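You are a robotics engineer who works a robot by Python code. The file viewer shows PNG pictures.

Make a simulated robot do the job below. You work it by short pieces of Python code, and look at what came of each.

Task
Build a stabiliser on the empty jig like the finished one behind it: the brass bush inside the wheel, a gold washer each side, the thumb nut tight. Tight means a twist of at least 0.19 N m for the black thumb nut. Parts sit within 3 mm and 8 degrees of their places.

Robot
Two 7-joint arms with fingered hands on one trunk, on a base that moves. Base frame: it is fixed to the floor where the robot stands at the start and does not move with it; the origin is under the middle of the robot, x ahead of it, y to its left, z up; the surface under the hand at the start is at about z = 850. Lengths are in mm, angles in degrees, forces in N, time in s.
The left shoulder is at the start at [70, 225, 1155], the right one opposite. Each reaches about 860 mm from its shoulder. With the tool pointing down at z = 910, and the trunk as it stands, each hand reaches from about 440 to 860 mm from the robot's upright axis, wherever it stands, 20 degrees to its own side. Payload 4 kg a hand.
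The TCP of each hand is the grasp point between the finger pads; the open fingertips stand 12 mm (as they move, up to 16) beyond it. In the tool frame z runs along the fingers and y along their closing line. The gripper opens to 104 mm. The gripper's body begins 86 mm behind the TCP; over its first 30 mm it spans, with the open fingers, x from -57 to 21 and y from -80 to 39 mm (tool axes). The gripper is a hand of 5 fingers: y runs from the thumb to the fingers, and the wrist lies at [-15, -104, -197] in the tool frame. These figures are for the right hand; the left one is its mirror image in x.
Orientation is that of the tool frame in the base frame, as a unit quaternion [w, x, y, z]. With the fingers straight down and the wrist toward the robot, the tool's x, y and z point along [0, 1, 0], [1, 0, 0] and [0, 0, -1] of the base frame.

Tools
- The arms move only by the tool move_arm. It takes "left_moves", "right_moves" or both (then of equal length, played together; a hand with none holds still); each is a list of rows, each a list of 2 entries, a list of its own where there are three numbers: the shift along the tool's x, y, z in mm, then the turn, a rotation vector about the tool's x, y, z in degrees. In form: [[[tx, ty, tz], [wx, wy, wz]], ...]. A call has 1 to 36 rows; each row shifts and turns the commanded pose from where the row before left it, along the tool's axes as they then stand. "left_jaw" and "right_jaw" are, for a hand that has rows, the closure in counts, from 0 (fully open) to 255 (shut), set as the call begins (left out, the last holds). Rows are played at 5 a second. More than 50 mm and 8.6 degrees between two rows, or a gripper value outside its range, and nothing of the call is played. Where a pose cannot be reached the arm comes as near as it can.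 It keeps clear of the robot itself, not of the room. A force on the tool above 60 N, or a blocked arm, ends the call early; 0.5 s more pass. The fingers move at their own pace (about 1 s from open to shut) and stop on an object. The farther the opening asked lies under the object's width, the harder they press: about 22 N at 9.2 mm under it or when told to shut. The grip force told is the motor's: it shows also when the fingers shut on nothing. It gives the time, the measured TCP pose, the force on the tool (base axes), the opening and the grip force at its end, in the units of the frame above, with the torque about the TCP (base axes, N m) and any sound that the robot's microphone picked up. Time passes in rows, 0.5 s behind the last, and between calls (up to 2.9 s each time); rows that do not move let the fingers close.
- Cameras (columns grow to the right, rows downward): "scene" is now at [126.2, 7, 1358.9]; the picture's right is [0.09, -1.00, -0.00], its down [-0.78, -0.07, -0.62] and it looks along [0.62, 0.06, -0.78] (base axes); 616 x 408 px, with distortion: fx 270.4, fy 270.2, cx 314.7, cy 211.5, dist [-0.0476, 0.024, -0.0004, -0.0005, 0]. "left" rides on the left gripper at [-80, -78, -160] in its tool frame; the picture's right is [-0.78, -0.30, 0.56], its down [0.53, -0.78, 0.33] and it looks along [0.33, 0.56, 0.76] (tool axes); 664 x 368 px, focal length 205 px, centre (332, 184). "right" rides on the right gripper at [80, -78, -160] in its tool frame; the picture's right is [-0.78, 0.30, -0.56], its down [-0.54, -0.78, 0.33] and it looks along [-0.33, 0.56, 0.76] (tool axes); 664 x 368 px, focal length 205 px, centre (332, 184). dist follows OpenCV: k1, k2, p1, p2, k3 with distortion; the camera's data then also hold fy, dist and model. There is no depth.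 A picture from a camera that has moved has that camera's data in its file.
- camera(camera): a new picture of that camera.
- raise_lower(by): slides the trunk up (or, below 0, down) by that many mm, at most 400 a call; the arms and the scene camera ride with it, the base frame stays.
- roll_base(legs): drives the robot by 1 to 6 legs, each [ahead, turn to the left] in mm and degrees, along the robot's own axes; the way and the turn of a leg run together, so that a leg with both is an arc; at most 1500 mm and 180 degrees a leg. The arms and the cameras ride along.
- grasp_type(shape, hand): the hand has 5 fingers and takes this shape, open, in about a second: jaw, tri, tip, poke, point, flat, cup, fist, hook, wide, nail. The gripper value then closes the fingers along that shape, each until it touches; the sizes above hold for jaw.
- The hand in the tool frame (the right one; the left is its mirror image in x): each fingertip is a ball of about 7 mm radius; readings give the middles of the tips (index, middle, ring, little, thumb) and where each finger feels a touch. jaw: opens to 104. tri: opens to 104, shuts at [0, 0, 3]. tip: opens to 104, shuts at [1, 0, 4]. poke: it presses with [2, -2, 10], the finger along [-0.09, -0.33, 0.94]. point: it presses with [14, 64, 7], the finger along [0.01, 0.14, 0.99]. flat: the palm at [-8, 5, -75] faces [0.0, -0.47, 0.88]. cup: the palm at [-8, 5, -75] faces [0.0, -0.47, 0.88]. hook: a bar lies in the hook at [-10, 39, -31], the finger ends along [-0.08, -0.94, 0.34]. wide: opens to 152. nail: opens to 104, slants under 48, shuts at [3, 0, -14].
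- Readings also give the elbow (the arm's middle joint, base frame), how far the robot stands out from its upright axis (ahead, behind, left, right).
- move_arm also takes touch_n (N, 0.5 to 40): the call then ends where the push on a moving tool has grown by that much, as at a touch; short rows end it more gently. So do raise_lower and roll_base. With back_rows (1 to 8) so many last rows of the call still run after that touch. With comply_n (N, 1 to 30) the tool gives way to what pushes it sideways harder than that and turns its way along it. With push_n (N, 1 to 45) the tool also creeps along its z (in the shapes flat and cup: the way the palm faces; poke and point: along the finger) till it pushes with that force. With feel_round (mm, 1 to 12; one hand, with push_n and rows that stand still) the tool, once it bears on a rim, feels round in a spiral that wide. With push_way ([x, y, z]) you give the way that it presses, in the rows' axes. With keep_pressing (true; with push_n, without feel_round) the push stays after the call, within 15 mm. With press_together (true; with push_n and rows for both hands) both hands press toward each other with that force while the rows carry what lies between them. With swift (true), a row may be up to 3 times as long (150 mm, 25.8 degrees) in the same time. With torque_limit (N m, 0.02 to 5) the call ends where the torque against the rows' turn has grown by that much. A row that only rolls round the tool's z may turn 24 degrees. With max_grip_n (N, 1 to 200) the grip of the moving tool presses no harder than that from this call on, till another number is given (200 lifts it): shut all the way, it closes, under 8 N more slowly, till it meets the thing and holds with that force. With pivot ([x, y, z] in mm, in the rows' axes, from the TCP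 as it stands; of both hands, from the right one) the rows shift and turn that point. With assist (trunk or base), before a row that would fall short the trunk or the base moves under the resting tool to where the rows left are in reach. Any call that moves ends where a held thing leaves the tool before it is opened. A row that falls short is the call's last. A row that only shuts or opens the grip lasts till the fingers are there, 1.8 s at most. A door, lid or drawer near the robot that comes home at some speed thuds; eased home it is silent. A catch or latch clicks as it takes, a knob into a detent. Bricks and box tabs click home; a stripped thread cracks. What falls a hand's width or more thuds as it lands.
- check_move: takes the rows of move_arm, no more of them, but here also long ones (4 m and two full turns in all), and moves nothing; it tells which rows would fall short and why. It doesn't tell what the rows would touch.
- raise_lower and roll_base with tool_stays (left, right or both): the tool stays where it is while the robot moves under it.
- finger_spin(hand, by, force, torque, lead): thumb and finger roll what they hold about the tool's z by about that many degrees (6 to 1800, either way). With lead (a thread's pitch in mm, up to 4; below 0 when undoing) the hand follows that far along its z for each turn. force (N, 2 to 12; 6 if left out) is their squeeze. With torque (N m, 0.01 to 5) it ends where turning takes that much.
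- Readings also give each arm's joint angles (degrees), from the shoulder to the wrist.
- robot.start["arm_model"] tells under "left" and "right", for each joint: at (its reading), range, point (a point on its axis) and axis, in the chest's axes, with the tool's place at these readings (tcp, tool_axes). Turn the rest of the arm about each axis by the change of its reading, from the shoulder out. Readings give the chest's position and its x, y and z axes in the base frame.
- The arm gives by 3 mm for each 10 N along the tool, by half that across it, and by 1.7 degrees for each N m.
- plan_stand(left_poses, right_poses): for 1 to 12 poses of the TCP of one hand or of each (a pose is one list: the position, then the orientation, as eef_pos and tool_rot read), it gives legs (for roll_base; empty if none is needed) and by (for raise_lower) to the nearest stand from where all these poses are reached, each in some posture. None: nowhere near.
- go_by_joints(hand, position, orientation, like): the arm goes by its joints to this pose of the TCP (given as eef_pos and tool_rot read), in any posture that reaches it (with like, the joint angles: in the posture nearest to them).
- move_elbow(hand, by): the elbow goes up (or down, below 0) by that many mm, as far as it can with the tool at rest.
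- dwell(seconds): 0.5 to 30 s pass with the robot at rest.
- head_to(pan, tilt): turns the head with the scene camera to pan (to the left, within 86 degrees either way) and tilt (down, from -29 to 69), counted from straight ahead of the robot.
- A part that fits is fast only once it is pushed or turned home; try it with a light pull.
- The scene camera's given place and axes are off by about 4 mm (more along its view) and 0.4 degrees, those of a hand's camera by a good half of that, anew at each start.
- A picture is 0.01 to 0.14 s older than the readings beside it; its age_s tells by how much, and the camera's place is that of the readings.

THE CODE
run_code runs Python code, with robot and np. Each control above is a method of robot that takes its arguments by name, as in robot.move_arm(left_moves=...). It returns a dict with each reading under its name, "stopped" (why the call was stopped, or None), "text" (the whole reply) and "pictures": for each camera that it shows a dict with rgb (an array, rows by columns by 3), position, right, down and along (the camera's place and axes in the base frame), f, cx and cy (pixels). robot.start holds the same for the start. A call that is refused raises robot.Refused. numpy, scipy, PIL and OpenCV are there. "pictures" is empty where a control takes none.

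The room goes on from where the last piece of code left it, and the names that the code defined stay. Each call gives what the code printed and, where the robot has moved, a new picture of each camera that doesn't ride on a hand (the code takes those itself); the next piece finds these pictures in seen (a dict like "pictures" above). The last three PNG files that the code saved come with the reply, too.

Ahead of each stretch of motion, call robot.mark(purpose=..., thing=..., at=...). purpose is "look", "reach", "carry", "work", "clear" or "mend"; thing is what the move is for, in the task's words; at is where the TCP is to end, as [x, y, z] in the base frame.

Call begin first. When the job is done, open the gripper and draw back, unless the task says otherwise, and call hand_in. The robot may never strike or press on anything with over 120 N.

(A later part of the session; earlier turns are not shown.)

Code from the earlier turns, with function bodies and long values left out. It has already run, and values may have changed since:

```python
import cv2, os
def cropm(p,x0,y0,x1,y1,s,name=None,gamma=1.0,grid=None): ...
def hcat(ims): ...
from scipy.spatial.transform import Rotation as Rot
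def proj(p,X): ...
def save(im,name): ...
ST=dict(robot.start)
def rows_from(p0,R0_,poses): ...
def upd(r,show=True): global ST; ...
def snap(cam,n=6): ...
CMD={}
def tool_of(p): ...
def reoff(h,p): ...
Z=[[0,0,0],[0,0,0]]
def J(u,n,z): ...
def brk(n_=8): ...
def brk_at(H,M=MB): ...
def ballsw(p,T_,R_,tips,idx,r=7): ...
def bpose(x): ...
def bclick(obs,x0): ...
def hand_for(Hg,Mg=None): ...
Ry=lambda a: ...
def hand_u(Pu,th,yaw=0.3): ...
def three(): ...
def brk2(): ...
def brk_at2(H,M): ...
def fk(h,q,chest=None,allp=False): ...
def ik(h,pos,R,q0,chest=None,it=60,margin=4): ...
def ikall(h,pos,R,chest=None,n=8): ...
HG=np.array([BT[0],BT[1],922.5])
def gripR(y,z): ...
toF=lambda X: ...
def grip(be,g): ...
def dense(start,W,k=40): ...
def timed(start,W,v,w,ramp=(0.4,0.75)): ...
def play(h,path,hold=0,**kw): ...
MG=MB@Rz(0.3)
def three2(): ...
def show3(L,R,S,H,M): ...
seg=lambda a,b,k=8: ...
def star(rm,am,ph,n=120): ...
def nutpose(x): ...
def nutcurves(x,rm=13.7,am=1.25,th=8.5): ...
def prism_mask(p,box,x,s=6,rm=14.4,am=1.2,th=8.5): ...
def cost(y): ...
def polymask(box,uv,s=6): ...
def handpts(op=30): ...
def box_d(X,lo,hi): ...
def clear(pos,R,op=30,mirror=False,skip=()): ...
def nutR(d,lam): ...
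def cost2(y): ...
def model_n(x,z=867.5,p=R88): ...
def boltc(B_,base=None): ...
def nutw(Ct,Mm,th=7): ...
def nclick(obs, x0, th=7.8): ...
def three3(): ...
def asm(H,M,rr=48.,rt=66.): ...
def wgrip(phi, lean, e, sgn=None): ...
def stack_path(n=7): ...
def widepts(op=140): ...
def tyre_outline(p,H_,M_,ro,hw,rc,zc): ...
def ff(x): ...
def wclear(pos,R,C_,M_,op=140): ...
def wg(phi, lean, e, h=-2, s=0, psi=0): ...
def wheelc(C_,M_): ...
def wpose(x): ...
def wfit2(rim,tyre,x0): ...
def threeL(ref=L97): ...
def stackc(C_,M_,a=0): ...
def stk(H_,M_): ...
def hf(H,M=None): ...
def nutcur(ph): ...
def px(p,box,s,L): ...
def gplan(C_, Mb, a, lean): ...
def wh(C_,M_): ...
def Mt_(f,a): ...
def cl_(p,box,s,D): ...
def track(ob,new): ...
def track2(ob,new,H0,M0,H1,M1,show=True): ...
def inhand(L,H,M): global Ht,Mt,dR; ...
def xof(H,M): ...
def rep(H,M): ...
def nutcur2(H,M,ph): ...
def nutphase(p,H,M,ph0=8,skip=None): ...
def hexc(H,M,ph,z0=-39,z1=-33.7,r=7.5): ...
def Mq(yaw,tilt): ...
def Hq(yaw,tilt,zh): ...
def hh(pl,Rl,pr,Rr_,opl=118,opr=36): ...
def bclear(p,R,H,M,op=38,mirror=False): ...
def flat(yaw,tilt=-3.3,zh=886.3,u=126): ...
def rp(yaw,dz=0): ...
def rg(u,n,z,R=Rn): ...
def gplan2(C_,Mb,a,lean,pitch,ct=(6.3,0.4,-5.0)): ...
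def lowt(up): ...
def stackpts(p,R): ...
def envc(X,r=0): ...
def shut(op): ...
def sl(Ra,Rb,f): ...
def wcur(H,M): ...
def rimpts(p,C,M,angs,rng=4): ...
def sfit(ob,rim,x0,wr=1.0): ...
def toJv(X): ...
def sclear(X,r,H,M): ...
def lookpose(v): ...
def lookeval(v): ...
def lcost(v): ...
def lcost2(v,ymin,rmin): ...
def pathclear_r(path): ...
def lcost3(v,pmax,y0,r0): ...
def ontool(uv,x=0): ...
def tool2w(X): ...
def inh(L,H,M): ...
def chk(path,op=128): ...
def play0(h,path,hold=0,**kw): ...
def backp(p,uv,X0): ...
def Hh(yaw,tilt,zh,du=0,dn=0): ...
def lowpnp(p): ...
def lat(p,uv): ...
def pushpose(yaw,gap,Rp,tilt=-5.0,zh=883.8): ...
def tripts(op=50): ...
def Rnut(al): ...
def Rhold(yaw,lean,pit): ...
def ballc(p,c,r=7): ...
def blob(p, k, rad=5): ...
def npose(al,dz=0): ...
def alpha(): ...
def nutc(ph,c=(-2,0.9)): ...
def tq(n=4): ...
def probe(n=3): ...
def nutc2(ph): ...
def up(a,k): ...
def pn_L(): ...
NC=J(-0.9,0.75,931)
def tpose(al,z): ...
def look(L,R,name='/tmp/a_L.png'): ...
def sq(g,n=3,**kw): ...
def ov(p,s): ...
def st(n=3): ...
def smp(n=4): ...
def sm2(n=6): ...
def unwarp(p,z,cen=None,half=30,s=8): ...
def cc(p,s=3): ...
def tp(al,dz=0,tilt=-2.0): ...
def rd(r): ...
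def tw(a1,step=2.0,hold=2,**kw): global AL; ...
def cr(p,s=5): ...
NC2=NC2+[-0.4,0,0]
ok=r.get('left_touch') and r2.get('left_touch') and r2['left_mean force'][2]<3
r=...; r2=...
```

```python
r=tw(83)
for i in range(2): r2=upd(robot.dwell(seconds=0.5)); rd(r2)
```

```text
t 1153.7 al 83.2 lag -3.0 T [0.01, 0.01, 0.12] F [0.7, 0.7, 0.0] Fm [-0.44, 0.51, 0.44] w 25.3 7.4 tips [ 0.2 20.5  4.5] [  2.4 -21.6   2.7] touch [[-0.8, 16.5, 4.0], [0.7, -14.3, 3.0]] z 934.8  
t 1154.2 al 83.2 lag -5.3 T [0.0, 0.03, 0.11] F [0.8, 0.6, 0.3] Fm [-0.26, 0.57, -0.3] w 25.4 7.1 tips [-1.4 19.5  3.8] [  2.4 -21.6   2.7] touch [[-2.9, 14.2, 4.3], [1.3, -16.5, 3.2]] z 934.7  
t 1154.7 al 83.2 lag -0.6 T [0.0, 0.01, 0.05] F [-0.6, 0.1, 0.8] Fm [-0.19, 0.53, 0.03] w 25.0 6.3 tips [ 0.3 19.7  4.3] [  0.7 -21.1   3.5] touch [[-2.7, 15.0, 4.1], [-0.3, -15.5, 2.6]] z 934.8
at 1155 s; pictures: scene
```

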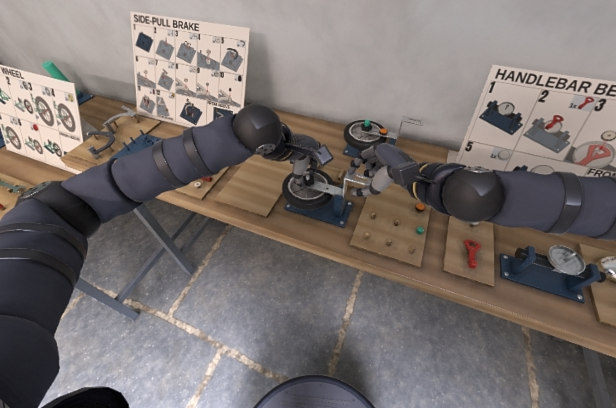

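```python
r=upd(robot.move_arm(left_moves=[Z]*2,left_jaw=208,max_grip_n=18)); rd(r)
ok=r.get('left_touch') and r['left_mean force'][2]<3 and r['left_grip_width']>22
if ok:
    r=tw(78,step=2.5); r2=upd(robot.dwell(seconds=0.5)); rd(r2)
```

```text
t 1155.6 al 83.2 lag -2.3 T [0.02, 0.03, 0.09] F [0.3, 2.6, 0.4] Fm [-0.08, 1.77, 0.03] w 25.1 14.0 tips [-0.9 19.5  4.1] [  0.7 -21.1   3.5] touch [[-2.4, 15.8, 4.0], [-0.4, -16.1, 3.0]] z 934.2  
t 1156.9 al 78.2 lag -17.4 T [0.03, 0.09, 0.0] F [2.7, 7.0, 19.3] Fm [2.84, 7.74, 15.54] w 17.8 0.1 tips [-1.7  7.9  1. ] [ 2.7 -6.1 -1.2] touch [[-4.2, 3.1, 1.3], [-2.4, -3.6, -0.3]] z 944.7  
t 1157.4 al 78.0 lag -15.8 T [0.0, -0.02, -0.01] F [0.0, 5.8, 18.8] Fm [1.22, 6.56, 18.66] w 18.6 0.7 tips [-1.8 12.4  1.7] [ 3.8 -7.4  0.1] touch [[-1.6, -1.9, -0.1]] z 945.0
at 1157 s; pictures: scene
```

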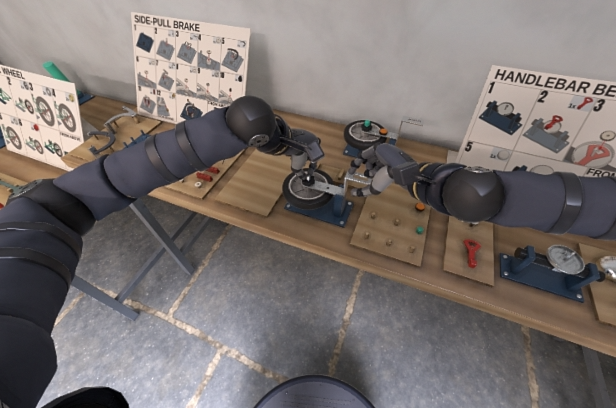

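```python
p,R_=CMD['left']; print(ST['left_eef_pos'],p)
d=np.array(ST['left_eef_pos'])-p
robot.mark(purpose='mend',thing='black thumb nut',at=(p+d+[0,0,2]).round(1).tolist())
r=play0('left',[(p+d*0.55,R_),(p+d+[0,0,2],R_)],hold=1)
if r['stopped'] and r['left_force'][2]>3:
    p,R_=CMD['left']; r=play0('left',[(p+[0,0,2],R_)])
r=play0('left',timed(CMD['left'],[tp(90,14),tp(105,10)],4,6),left_jaw=160,hold=1)
L182=pn_L(); print(tool_of(L182)[0],CMD['left'][0]); R182=snap('right'); look(L182,R182); nutphase(L182,HG,MG,-5)
```

```text
[494.2, 71.6, 945.0] [494.44  68.05 933.15]
stopped: stopped in row 3 (left hand): the held thing left the tool; the commanded pose is now the measured one
t: 1158.6 | left joints allow a turn about the tool's z of: [190.0, -160.0] | stopped in row 3 (left hand): the held thing left the tool; the commanded pose is now the measured one
left pos [495.7  71.2 947.5] rot [ -0.65  -1.96 -28.15] F [0.4, 0.9, -0.3] T [-0.01, -0.01, 0.0] w 18.1 gf 0.0 tip
   tips [[-0.7, 16.4, 4.1], [8.7, -4.7, -47.6], [24.8, -7.0, -55.0], [37.1, -7.2, -61.3], [-0.3, -18.6, 3.4]] q [68.6, 35.9, -67.0, 107.2, 52.4, -73.0, 38.3]
stopped: None
t: 1160.4 | left joints allow a turn about the tool's z of: [210.0, -120.0]
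left pos [492.9  70.3 944.2] rot [-0.08 -2.19 -0.97] F [0.4, -0.1, 1.0] T [0.0, -0.01, 0.0] w 35.4 gf 0.0 tip
   tips [[-0.4, 26.4, 4.6], [8.7, -4.7, -47.6], [24.8, -7.0, -55.0], [37.1, -7.2, -61.3], [-0.3, -26.7, 2.4]] q [67.9, 29.0, -68.4, 108.8, 37.3, -91.6, 67.2]
jig s4 [1.3 0.2] 71; m s2 [ 0.1 -0.5] 17; pnp n 2 [0.59, 0.61, -0.55, 0.03, 0.01, -0.01] rms px 0.16
[493.23  68.41 943.58] [494.55  68.64 943.15]
[-1.    0.06 -4.83 14.43] rms 0.295 1232
at 1160 s; pictures: scene, a_L.png
```

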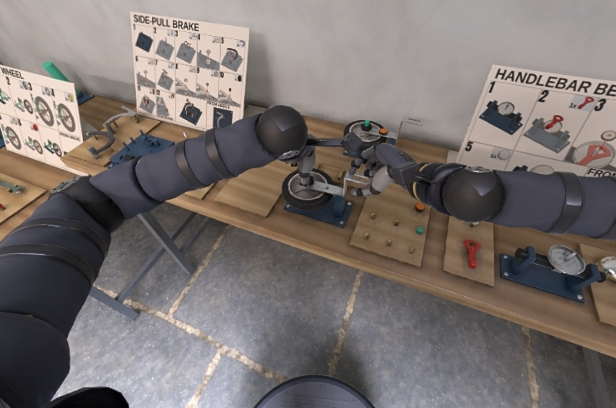

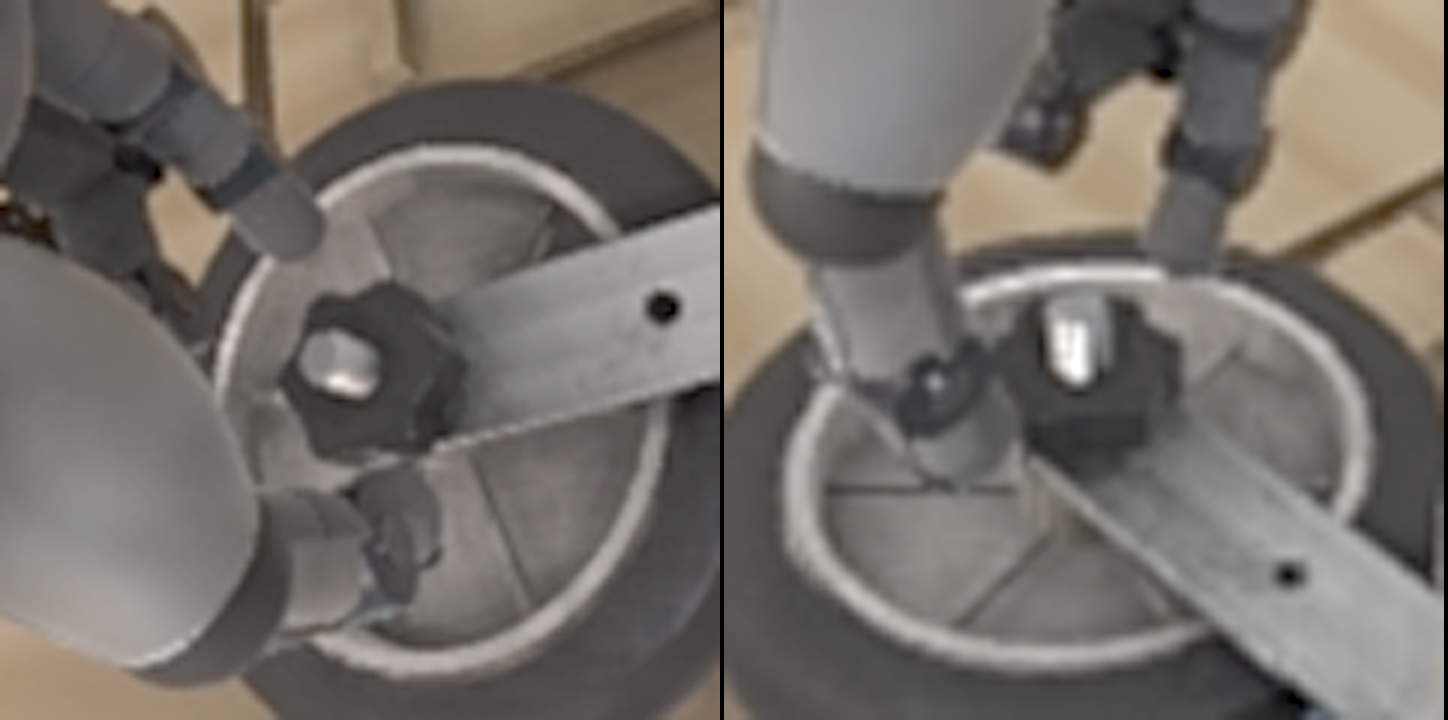

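```python
reoff('left',L182)
NC2=J(-0.9,0.3,929.6)+[0,-0.3,0]; PC=np.array([-0.1,-1.0,3.3]); DZ=0; AL=105; print(NC2)
robot.mark(purpose='reach',thing='black thumb nut',at=tp(105)[0].round(1).tolist())
r=play0('left',timed(CMD['left'],[tp(105)],3,3),hold=1,touch_n=4)
assert not r['stopped']
robot.mark(purpose='work',thing='black thumb nut',at=tp(105)[0].round(1).tolist())
def good(r): return (not r['stopped']) and r.get('left_touch') and r['left_mean force'][2]<3 and abs(r['left_mean force'][1])<2.5 and r['left_fingertips'][0][1]-r['left_fingertips'][4][1]>37.5
r=upd(robot.move_arm(left_moves=[Z]*3,left_jaw=191,max_grip_n=10)); rd(r)
if good(r):
    r=upd(robot.move_arm(left_moves=[Z]*2,left_jaw=199,max_grip_n=20)); rd(r)
L183=pn_L(); print(tool_of(L183)[0],CMD['left'][0]); R183=snap('right'); look(L183,R183)
```

```text
tool [493.23  68.41 943.58] reading [492.9  70.3 944.2] rot err [ 0.02 -0.2  -0.01]
[493.29  68.58 929.6 ]
stopped: None
t: 1162.0 | left joints allow a turn about the tool's z of: [210.0, -120.0]
left pos [493.3  68.  932.6] rot [ 0.   -2.27 -0.97] F [0.5, -0.4, -0.1] T [-0.01, -0.02, 0.01] w 35.4 gf 0.0 tip
   tips [[-0.4, 26.4, 4.6], [8.7, -4.7, -47.6], [24.8, -7.0, -55.0], [37.1, -7.2, -61.3], [-0.3, -26.7, 2.4]] q [66.8, 29.0, -69.0, 108.4, 36.2, -90.5, 67.2]
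t 1163.3 al 105.1 lag -1.5 T [0.0, 0.04, 0.0] F [-0.6, 0.6, -0.6] Fm [-0.94, 0.06, -0.08] w 28.3 4.5 tips [-0.8 19.4  4.1] [  0.3 -22.    3.3] touch [[-0.3, 14.8, 3.2], [0.4, -15.1, 3.0]] z 932.6  
t 1164.2 al 105.1 lag -1.8 T [0.0, 0.01, -0.02] F [-1.0, -0.7, 0.1] Fm [-1.06, 0.02, 0.13] w 26.6 9.6 tips [-0.8 19.4  4.1] [  0.5 -21.3   3.2] touch [[0.5, 15.2, 3.2], [-0.1, -15.7, 2.5]] z 932.6  
jig s4 [0.9 1.2] 76; m s2 [-0.1  0.4] 17; pnp n 2 [1.09, -0.03, -0.19, -0.0, -0.01, -0.03] rms px 0.13
[493.78  67.99 932.8 ] [494.17  68.67 932.93]
at 1164 s; pictures: scene, a_L.png
```

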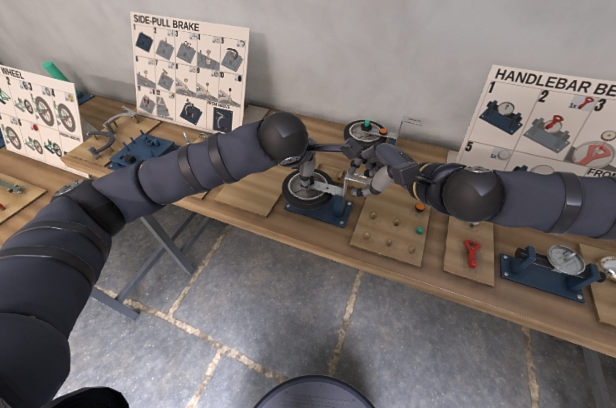

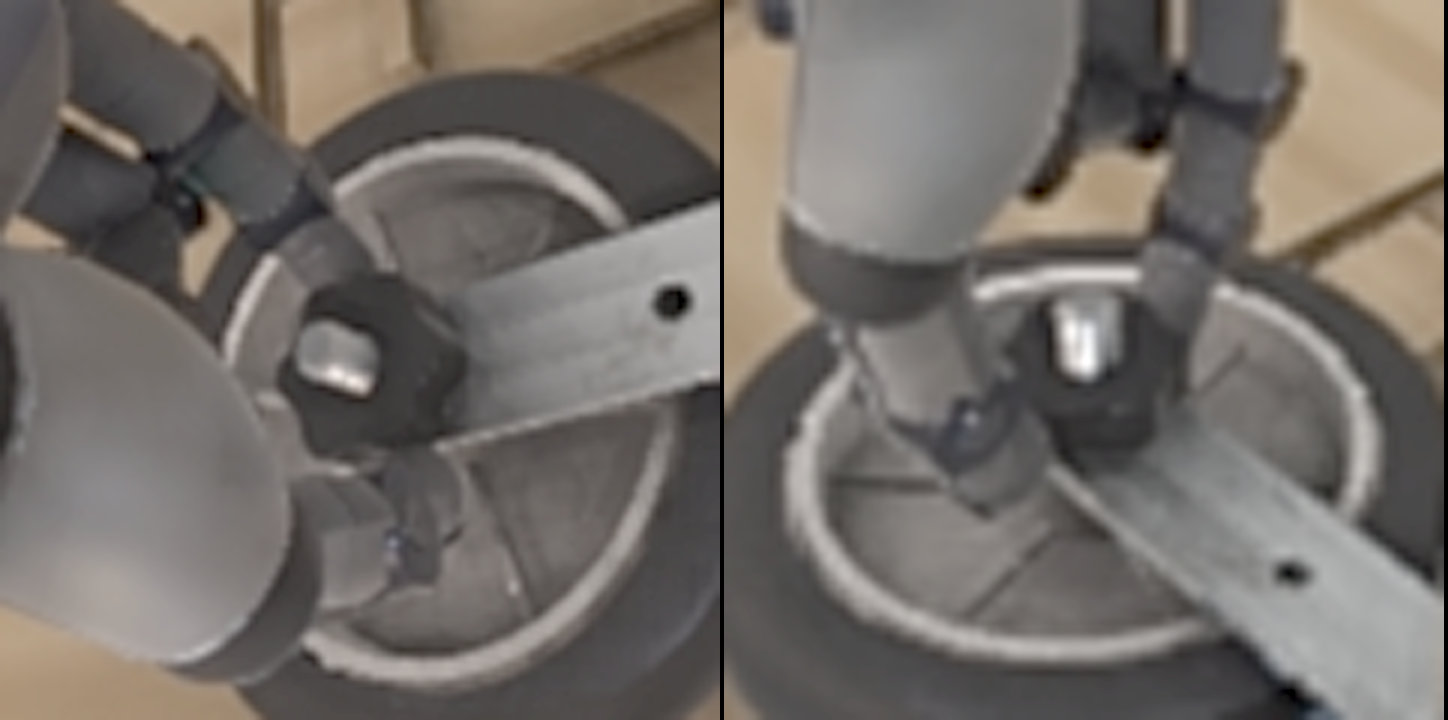

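```python
NC2=NC2+[-0.4,0,0]
rs=rows_from(*CMD['left'],[tp(105)])+[Z]*2
r=upd(robot.move_arm(left_moves=rs,left_jaw=209,max_grip_n=20)); CMD['left']=tp(105); rd(r)
r=upd(robot.dwell(seconds=0.5)); rd(r)
```

```text
t 1165.3 al 105.1 lag -1.8 T [-0.08, -0.11, -0.06] F [0.6, -1.7, 3.6] Fm [-1.52, -0.38, 3.41] w 21.8 8.5 tips [-1.1 16.8  3.7] [  0.  -17.4   2.9] touch [[-1.5, 16.0, 3.1], [-0.1, -15.0, 2.8]] z 935.3  
t 1166.1 al 105.1 lag 0.7 T [0.01, 0.0, -0.03] F [-2.8, 0.4, 9.8] Fm [-1.82, -0.42, 4.64] w 20.6 7.7 tips [ 0.  17.2  3.9] [ -0.4 -17.7   2.6] touch [[0.0, 15.3, 4.3], [-0.8, -15.4, 2.7]] z 936.5
at 1167 s; pictures: scene
```

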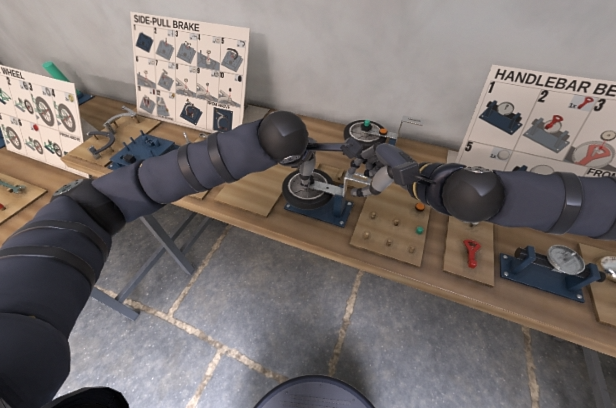

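```python
p,R_=CMD['left']
robot.mark(purpose='mend',thing='black thumb nut',at=tp(105,15)[0].round(1).tolist())
r=play0('left',[(p+[0,0,2],R_),(p+[0,0,4],R_),tp(105,10),tp(105,15)],left_jaw=165)
r=upd(robot.move_arm(left_moves=[Z]*2,left_jaw=221,max_grip_n=20)); rd(r)
L184=pn_L(); print(tool_of(L184)[0],CMD['left'][0]); R184=snap('right'); look(L184,R184); nutphase(L184,HG,MG,-5)
```

```text
stopped: None
t: 1167.8 | left joints allow a turn about the tool's z of: [210.0, -120.0]
left pos [494.1  67.5 947.6] rot [ 0.   -2.27 -0.97] F [-0.3, 0.0, 0.9] T [0.0, 0.0, 0.0] w 36.5 gf 0.2 tip
   tips [[-0.4, 26.4, 4.2], [8.9, -3.3, -47.3], [24.7, -5.4, -56.8], [36.4, -6.8, -63.7], [-0.1, -25.4, 3.4]] q [68.1, 28.7, -67.9, 108.6, 37.6, -92.0, 66.6]
t 1169.5 al 105.1 lag -1.9 T [-0.02, -0.03, 0.02] F [0.6, -0.2, 2.1] Fm [-0.02, 0.08, 0.53] w 12.8 0.1 tips [-1.  12.8  3.9] [ -0.1 -13.7   3.3] touch [] z 948.1  
jig s4 [-0.2  0.2] 70; m s2 [-0.1  0.2] 17; pnp n 2 [0.04, -0.18, 0.08, -0.01, -0.01, -0.0] rms px 0.02
[494.42  68.25 947.67] [493.77  68.67 947.93]
[ 0.48 -0.19  3.6  13.56] rms 0.329 1401
at 1170 s; pictures: scene, a_L.png
```

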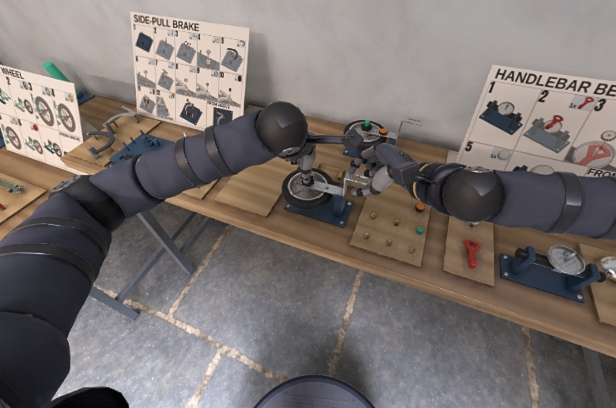

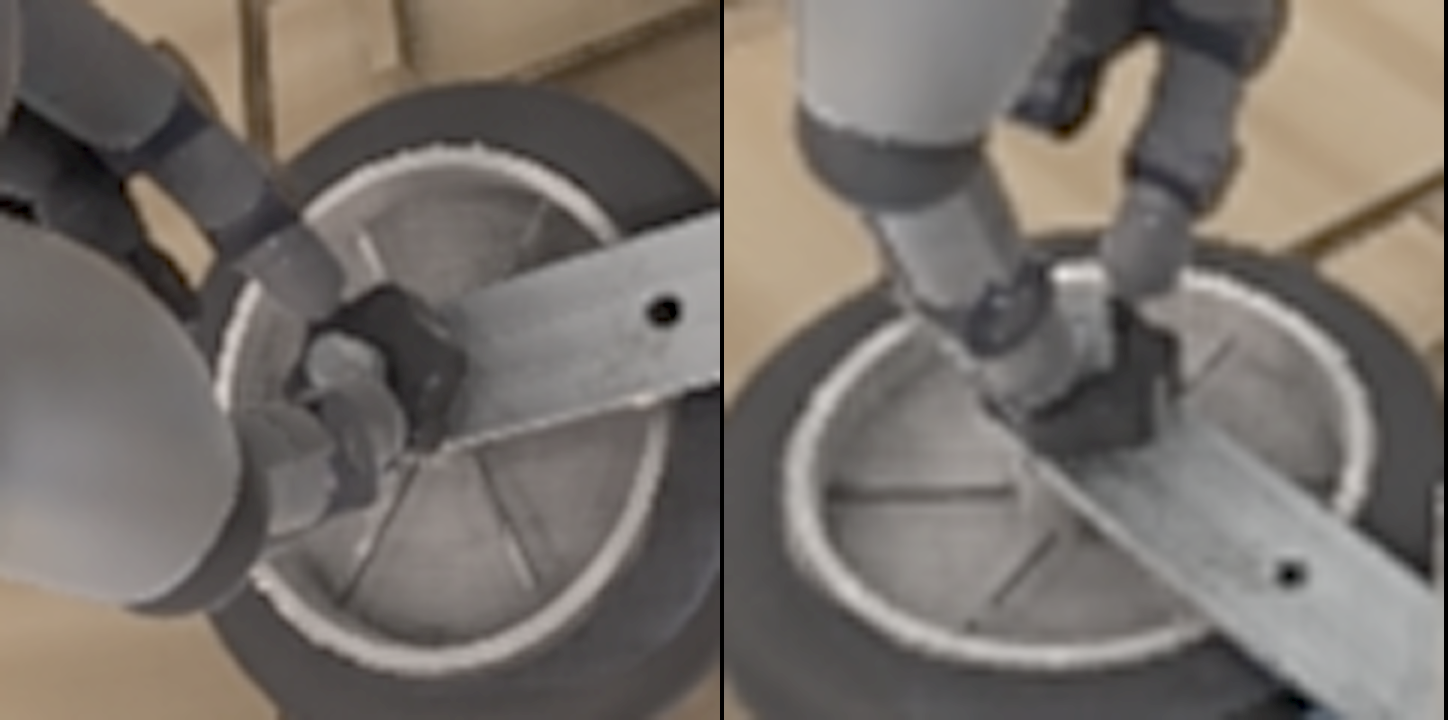

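```python
reoff('left',L184)
NC2=J(-0.8,0.5,929.6); PC=np.array([-0.55,-0.45,3.3]); DZ=7.0; AL=105; print(NC2,tp(105,DZ)[0])
robot.mark(purpose='work',thing='black thumb nut',at=tp(105,12)[0].round(1).tolist())
r=play0('left',[tp(105,13.5),tp(105,12),tp(105,10.5),tp(105,9),tp(105,7)],hold=2); rd(r)
L185=pn_L(); print(tool_of(L185)[0],CMD['left'][0]); R185=snap('right'); look(L185,R185)
```

```text
tool [494.42  68.25 947.67] reading [494.3  68.5 948.1] rot err [ 0.01 -0.31 -0.1 ]
[493.45  68.73 929.6 ] [493.8   69.27 939.91]
stopped: None
t: 1171.5 | left joints allow a turn about the tool's z of: [210.0, -120.0]
left pos [493.4  67.8 945.4] rot [-0.24 -2.35 -1.13] F [-2.4, -0.2, 12.5] T [0.06, 0.2, 0.04] w 16.0 gf 3.0 tip
   tips [[-1.1, 14.5, 4.5], [8.7, -2.2, -47.0], [25.3, -7.2, -54.6], [36.1, -7.8, -60.9], [1.4, -16.6, 3.1]] q [68.5, 29.1, -68.8, 108.6, 37.8, -91.2, 67.3]
    left_mean force: [-1.79, 0.24, 11.42]
    left_touch: [[-1.5, 13.1, 9.8], -, -, -, [3.8, -17.9, 11.8]]
t 1171.5 al 104.9 lag -4.6 T [0.06, 0.2, 0.04] F [-2.4, -0.2, 12.5] Fm [-1.79, 0.24, 11.42] w 16.0 3.0 tips [-1.1 14.5  4.5] [  1.4 -16.6   3.1] touch [[-1.5, 13.1, 9.8], [3.8, -17.9, 11.8]] z 945.4  
jig s4 [ 1.2 -0.1] 71; m s2 [ 0.  -1.2] 16; pnp n 2 [0.48, 0.76, -1.22, 0.03, 0.03, 0.01] rms px 0.24
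[493.01  67.95 946.11] [493.8   69.27 939.91]
at 1172 s; pictures: scene, a_L.png
```

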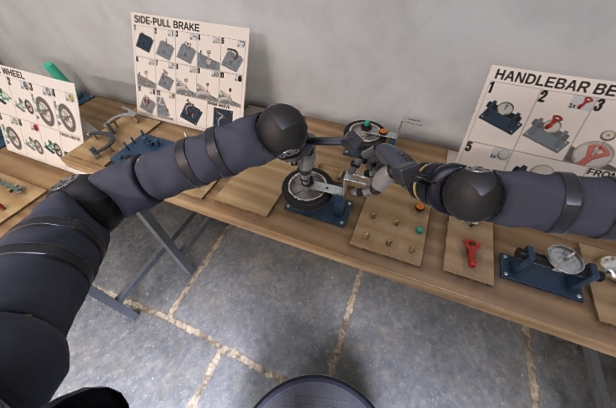

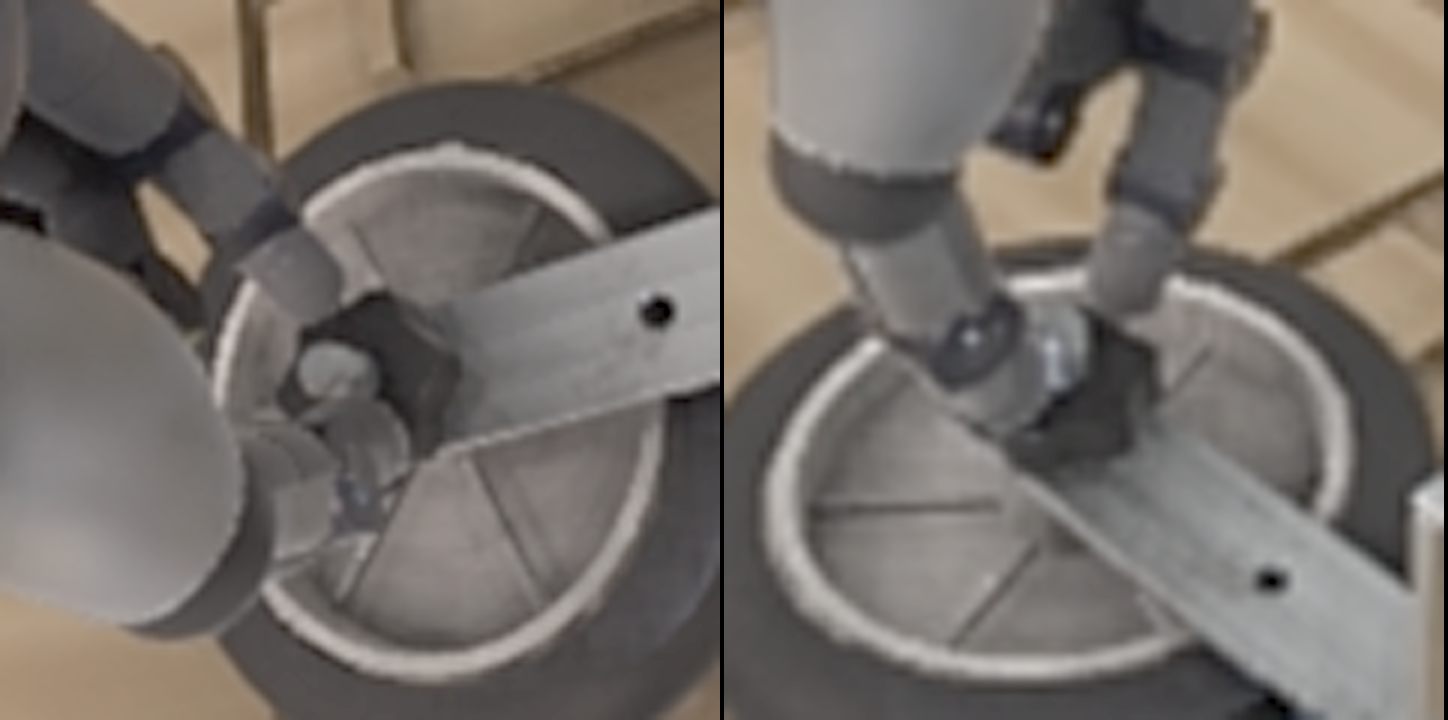

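```python
c2=proj(R184,NC)[0].astype(int)
def rc(Rx,s=6): return cropm(Rx,c2[0]-45,c2[1]-35,c2[0]+70,c2[1]+60,s,gamma=0.6,grid=10)
a,b=rc(R184),rc(R185)
mix=np.dstack([a.mean(2),b.mean(2),b.mean(2)]).astype(np.uint8)
save(np.vstack([hcat([a,b]),hcat([mix,np.zeros_like(mix)])]),'/tmp/a_L.png')
def shift(A,B,x0,y0,x1,y1):
    ga=A['rgb'].astype(np.float32).mean(2); gb=B['rgb'].astype(np.float32).mean(2)
    M=np.array([[1,0,x0],[0,1,y0]],np.float32)
    cc_,M=cv2.findTransformECC(ga[y0:y1,x0:x1].copy(),gb,M,cv2.MOTION_TRANSLATION,(3,60,1e-5),None,1)
    return (M[:,2]-[x0,y0]).round(2),round(cc_,2)
print(c2, 'nut',shift(R184,R185,c2[0]-3,c2[1]+3,c2[0]+16,c2[1]+16),'plate',shift(R184,R185,285,275,325,305),'flat',shift(R184,R185,308,205,325,228))
```

```text
[274 198] nut (array([-0.16,  0.12]), 0.99) plate (array([ 0.29, -0.3 ]), 0.98) flat (array([-0.92, -0.38]), 0.96)
at 1172 s; pictures: a_L.png
```

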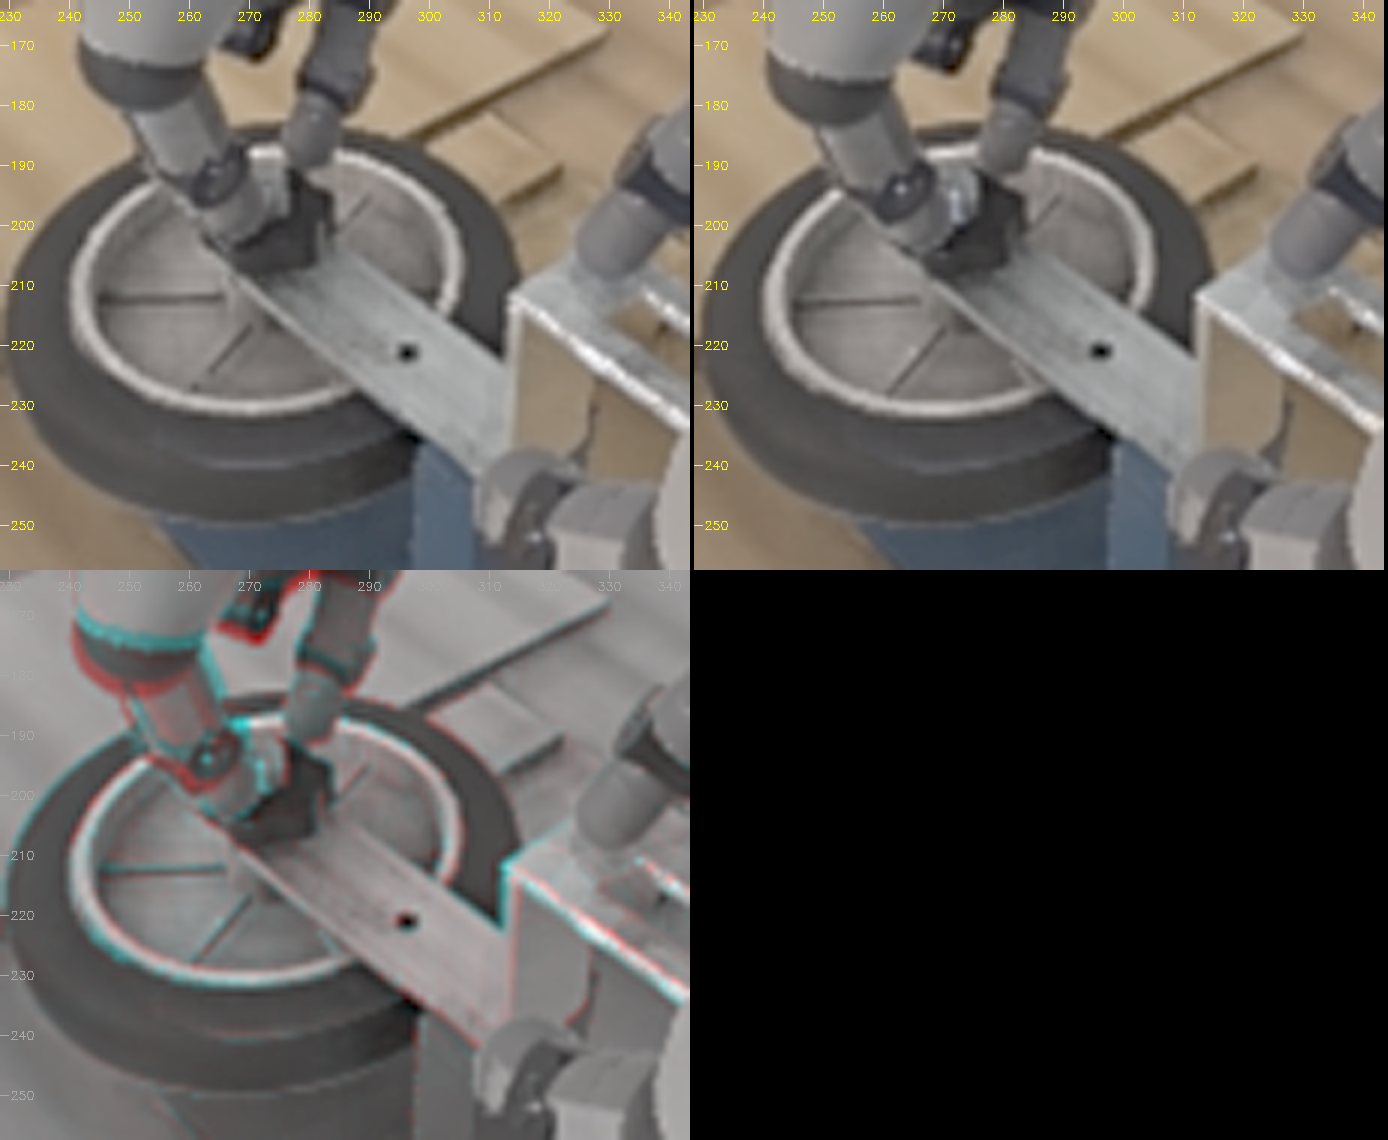

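```python
TILT=0.5
def tp(al,dz=0,tilt=None):
    R_=Rnut(al)@Rot.from_rotvec([np.radians(TILT if tilt is None else tilt),0,0]).as_matrix(); return NC2+[0,0,dz]-R_@PC,R_
NC2=NC2+[1.2,0.8,0]; DZ=3.0
r=play0('left',timed(CMD['left'],[tp(105,DZ)],2,1.2),hold=2); rd(r)
r=upd(robot.dwell(seconds=0.5)); rd(r)
R186=snap('right'); print('nut',shift(R184,R186,c2[0]-3,c2[1]+3,c2[0]+16,c2[1]+16),'plate',shift(R184,R186,285,275,325,305),'flat',shift(R184,R186,308,205,325,228))
L186=pn_L(); print(tool_of(L186)[0],CMD['left'][0]); look(L186,R186)
```

```text
stopped: None
t: 1173.2 | left joints allow a turn about the tool's z of: [210.0, -120.0]
left pos [494.4  68.5 946. ] rot [-0.32  0.   -1.3 ] F [0.1, -0.8, 15.3] T [0.02, 0.07, -0.02] w 14.7 gf 2.0 tip
   tips [[-1.6, 13.1, 3.2], [7.5, -4.0, -49.8], [25.1, -7.0, -57.5], [35.5, -7.6, -64.5], [0.9, -15.6, 3.5]] q [68.9, 28.4, -68.1, 106.5, 40.3, -91.5, 65.7]
    left_mean force: [-0.33, -1.3, 15.86]
    left_touch: [[0.3, 12.0, 9.8], -, -, -, [4.2, -17.7, 11.3]]
t 1173.2 al 104.7 lag -5.0 T [0.02, 0.07, -0.02] F [0.1, -0.8, 15.3] Fm [-0.33, -1.3, 15.86] w 14.7 2.0 tips [-1.6 13.1  3.2] [  0.9 -15.6   3.5] touch [[0.3, 12.0, 9.8], [4.2, -17.7, 11.3]] z 946.0  
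t 1173.7 al 104.7 lag -2.7 T [0.02, 0.04, 0.0] F [0.3, -1.6, 15.7] Fm [0.1, -1.45, 16.17] w 14.5 2.7 tips [-0.9 12.1  4.1] [  0.4 -15.9   2.8] touch [[0.9, 12.5, 9.6], [4.3, -18.2, 10.6]] z 946.0  
nut (array([ 0.38, -0.28]), 0.99) plate (array([ 0.13, -0.51]), 0.98) flat (array([ 0.16, -0.68]), 0.97)
jig s4 [0.1 0.2] 67; m s2 [ 0.4 -0.1] 18; pnp n 2 [0.1, 0.01, 0.1, 0.0, -0.01, 0.04] rms px 0.13
[495.6  67.5 945.7] [495.14  70.07 935.9 ]
at 1174 s; pictures: scene, a_L.png
```

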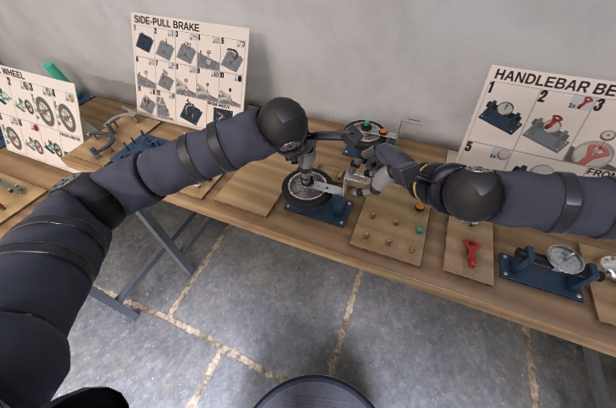

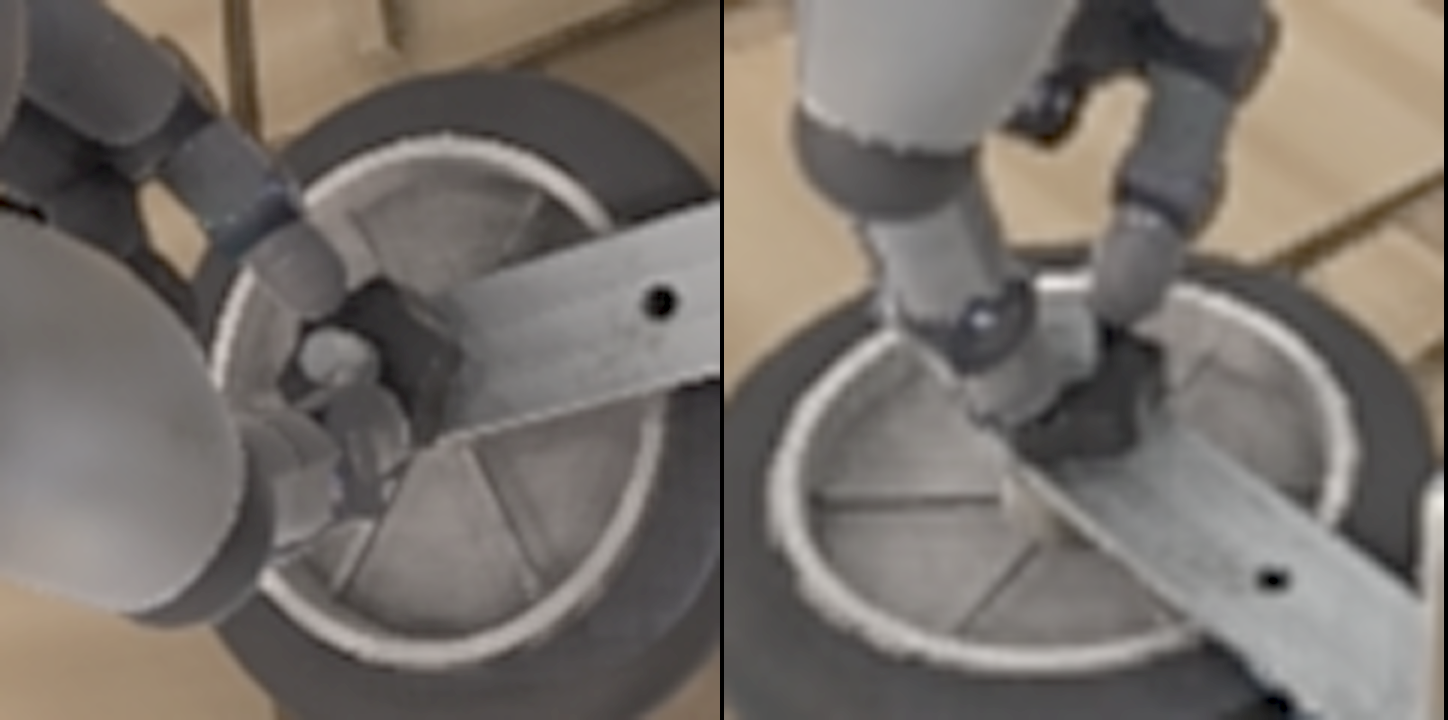

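```python
NC2=NC2+[0,-0.5,0]
for a in (101,97):
    r=tw(a); r2=upd(robot.dwell(seconds=0.5)); rd(r2)
    if r['stopped'] or not r2.get('left_touch') or abs(r2['left_mean force'][0])>4: break
```

```text
t 1175.0 al 100.9 lag -1.9 T [-0.03, 0.29, 0.02] F [-1.9, 0.7, 18.6] Fm [-1.38, 0.44, 17.8] w 13.9 1.0 tips [-2.5 13.2  3.7] [ -1.6 -14.2   1.9] touch [[-1.6, -5.1, 2.7]] z 946.7  
t 1175.5 al 100.9 lag -2.2 T [-0.03, 0.27, 0.02] F [-2.5, 0.6, 17.4] Fm [-2.0, 0.18, 17.57] w 14.3 3.0 tips [-2.5 13.2  3.7] [ -1.5 -13.4   1.8] touch [[0.0, -5.2, 2.2]] z 946.6  
t 1176.8 al 97.4 lag -4.4 T [-0.02, 0.17, 0.05] F [-0.5, 0.0, 17.7] Fm [-0.73, 0.56, 17.63] w 13.7 1.0 tips [-2.5 13.2  3.7] [ -0.6 -11.7   2.2] touch [[-0.9, -5.3, 2.4]] z 946.5  
t 1177.3 al 96.9 lag -3.6 T [-0.04, 0.17, 0.03] F [-1.9, 0.1, 16.7] Fm [-0.16, 0.46, 16.7] w 12.8 1.0 tips [-2.2 13.7  5.3] [ -0.6 -11.7   2.2] touch [[-1.1, -4.7, 2.2]] z 946.5
at 1177 s; pictures: scene
```

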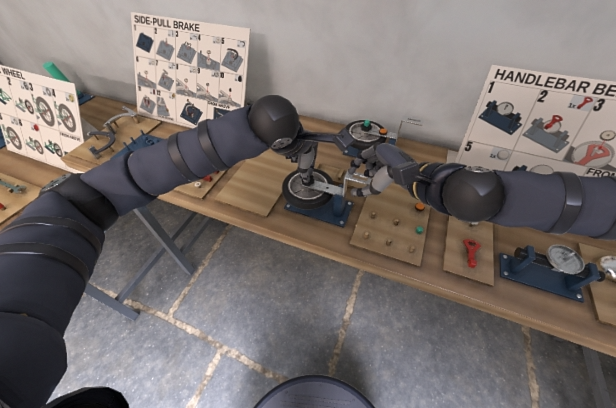

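```python
robot.mark(purpose='mend',thing='black thumb nut',at=tp(90,24)[0].round(1).tolist())
r=play0('left',[tp(97,7),tp(97,12),tp(96,16),tp(93,21),tp(90,24)],hold=1)
L187=pn_L(); print(tool_of(L187)[0],CMD['left'][0]); R187=snap('right'); look(L187,R187); nutphase(L187,HG,MG,-5)
```

```text
stopped: stopped in row 5 (left hand): the held thing left the tool; the commanded pose is now the measured one
t: 1178.8 | left joints allow a turn about the tool's z of: [200.0, -150.0] | stopped in row 5 (left hand): the held thing left the tool; the commanded pose is now the measured one
left pos [494.4  70.5 952.4] rot [  0.16   0.32 -11.36] F [-0.1, -0.1, 0.1] T [0.01, 0.0, -0.03] w 13.9 gf 0.0 tip
   tips [[-1.2, 14.5, 3.1], [9.1, -4.0, -47.2], [25.6, -7.3, -54.9], [36.2, -8.6, -61.8], [0.1, -13.8, 3.5]] q [69.3, 30.9, -66.7, 107.0, 45.2, -86.1, 55.3]
jig s4 [0.3 0.9] 63; m s2 [-0.1 -0. ] 15; pnp n 2 [0.66, -0.27, -0.31, -0.01, 0.0, 0.01] rms px 0.15
[494.74  69.57 951.5 ] [494.4  70.5 952.4]
[-0.93  0.78  2.65 14.2 ] rms 0.374 1356
at 1179 s; pictures: scene, a_L.png
```

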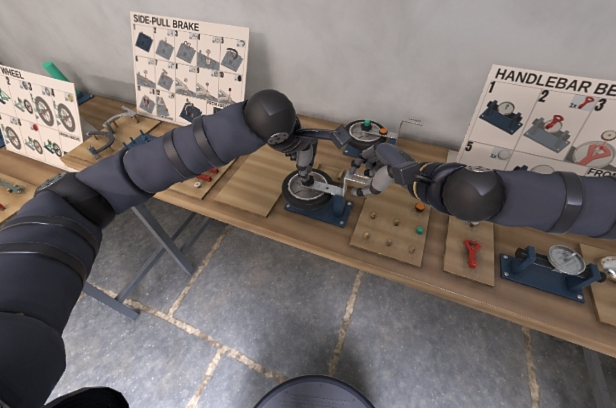

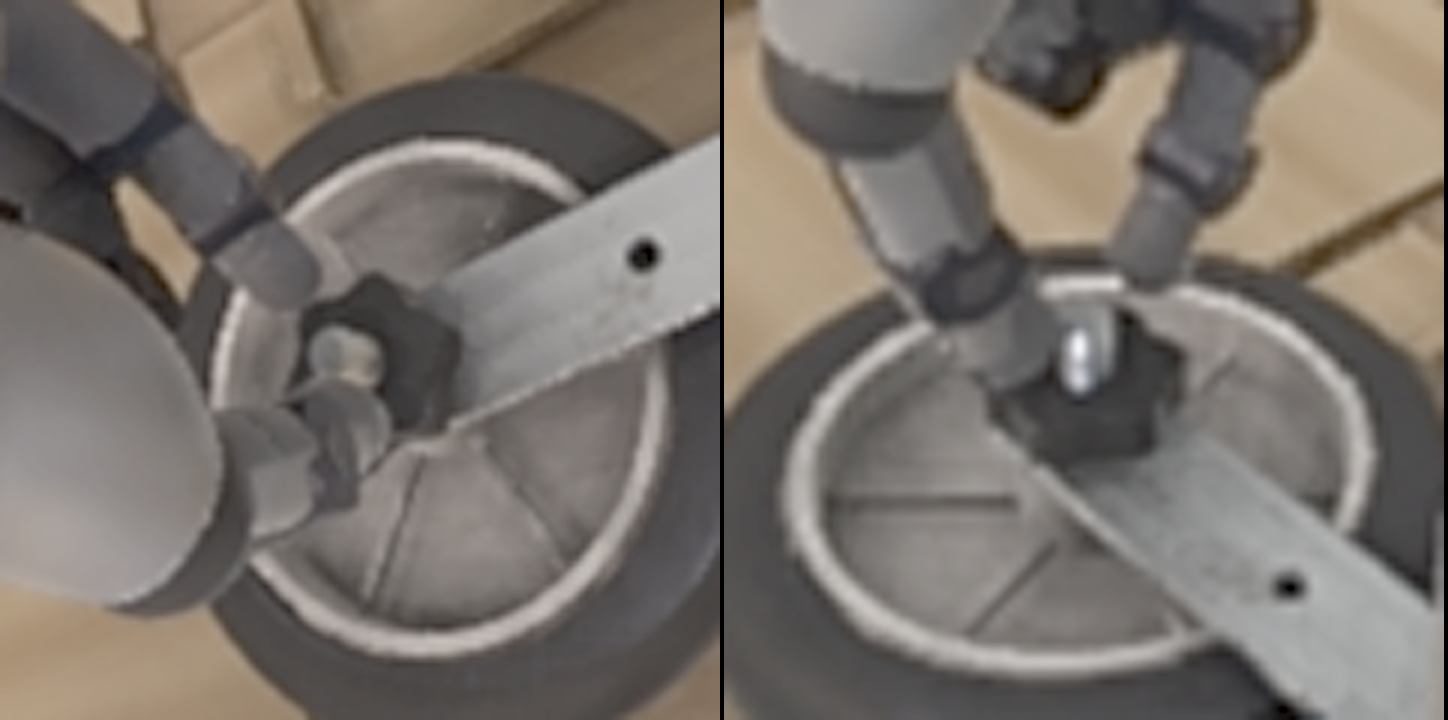

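```python
reoff('left',L187)
r=upd(robot.grasp_type(shape='tri',hand='left')); print(r['left_fingertips'],r['left_eef_pos'],r['left_force'])
L188=pn_L(); print(tool_of(L188)[0],CMD['left'][0]); R188=snap('right'); look(L188,R188); x=nutphase(L188,HG,MG,-2)
save(hcat([unwarp(Lx,934,half=25,s=7) for Lx in (L182,L188)]),'/tmp/a_R.png')
```

```text
tool [494.74  69.57 951.5 ] reading [494.4  70.5 952.4] rot err [ 0.04 -0.09 -0.24]
[[-6.7, 55.4, 4.2], [9.2, 54.9, 4.0], [25.6, -7.3, -54.9], [36.2, -8.6, -61.8], [-0.4, -58.1, 1.8]] [494.2, 70.8, 952.4] [-0.4, 0.2, 0.1]
jig s4 [0.4 0.8] 64; m s2 [0.1 0.2] 17; pnp n 2 [0.6, -0.19, -0.05, -0.01, -0.02, 0.01] rms px 0.07
[494.55  69.87 951.87] [494.74  69.57 951.5 ]
[-0.82  0.79 -0.22 14.34] rms 0.317 1460
at 1180 s; pictures: scene, a_L.png, a_R.png
```

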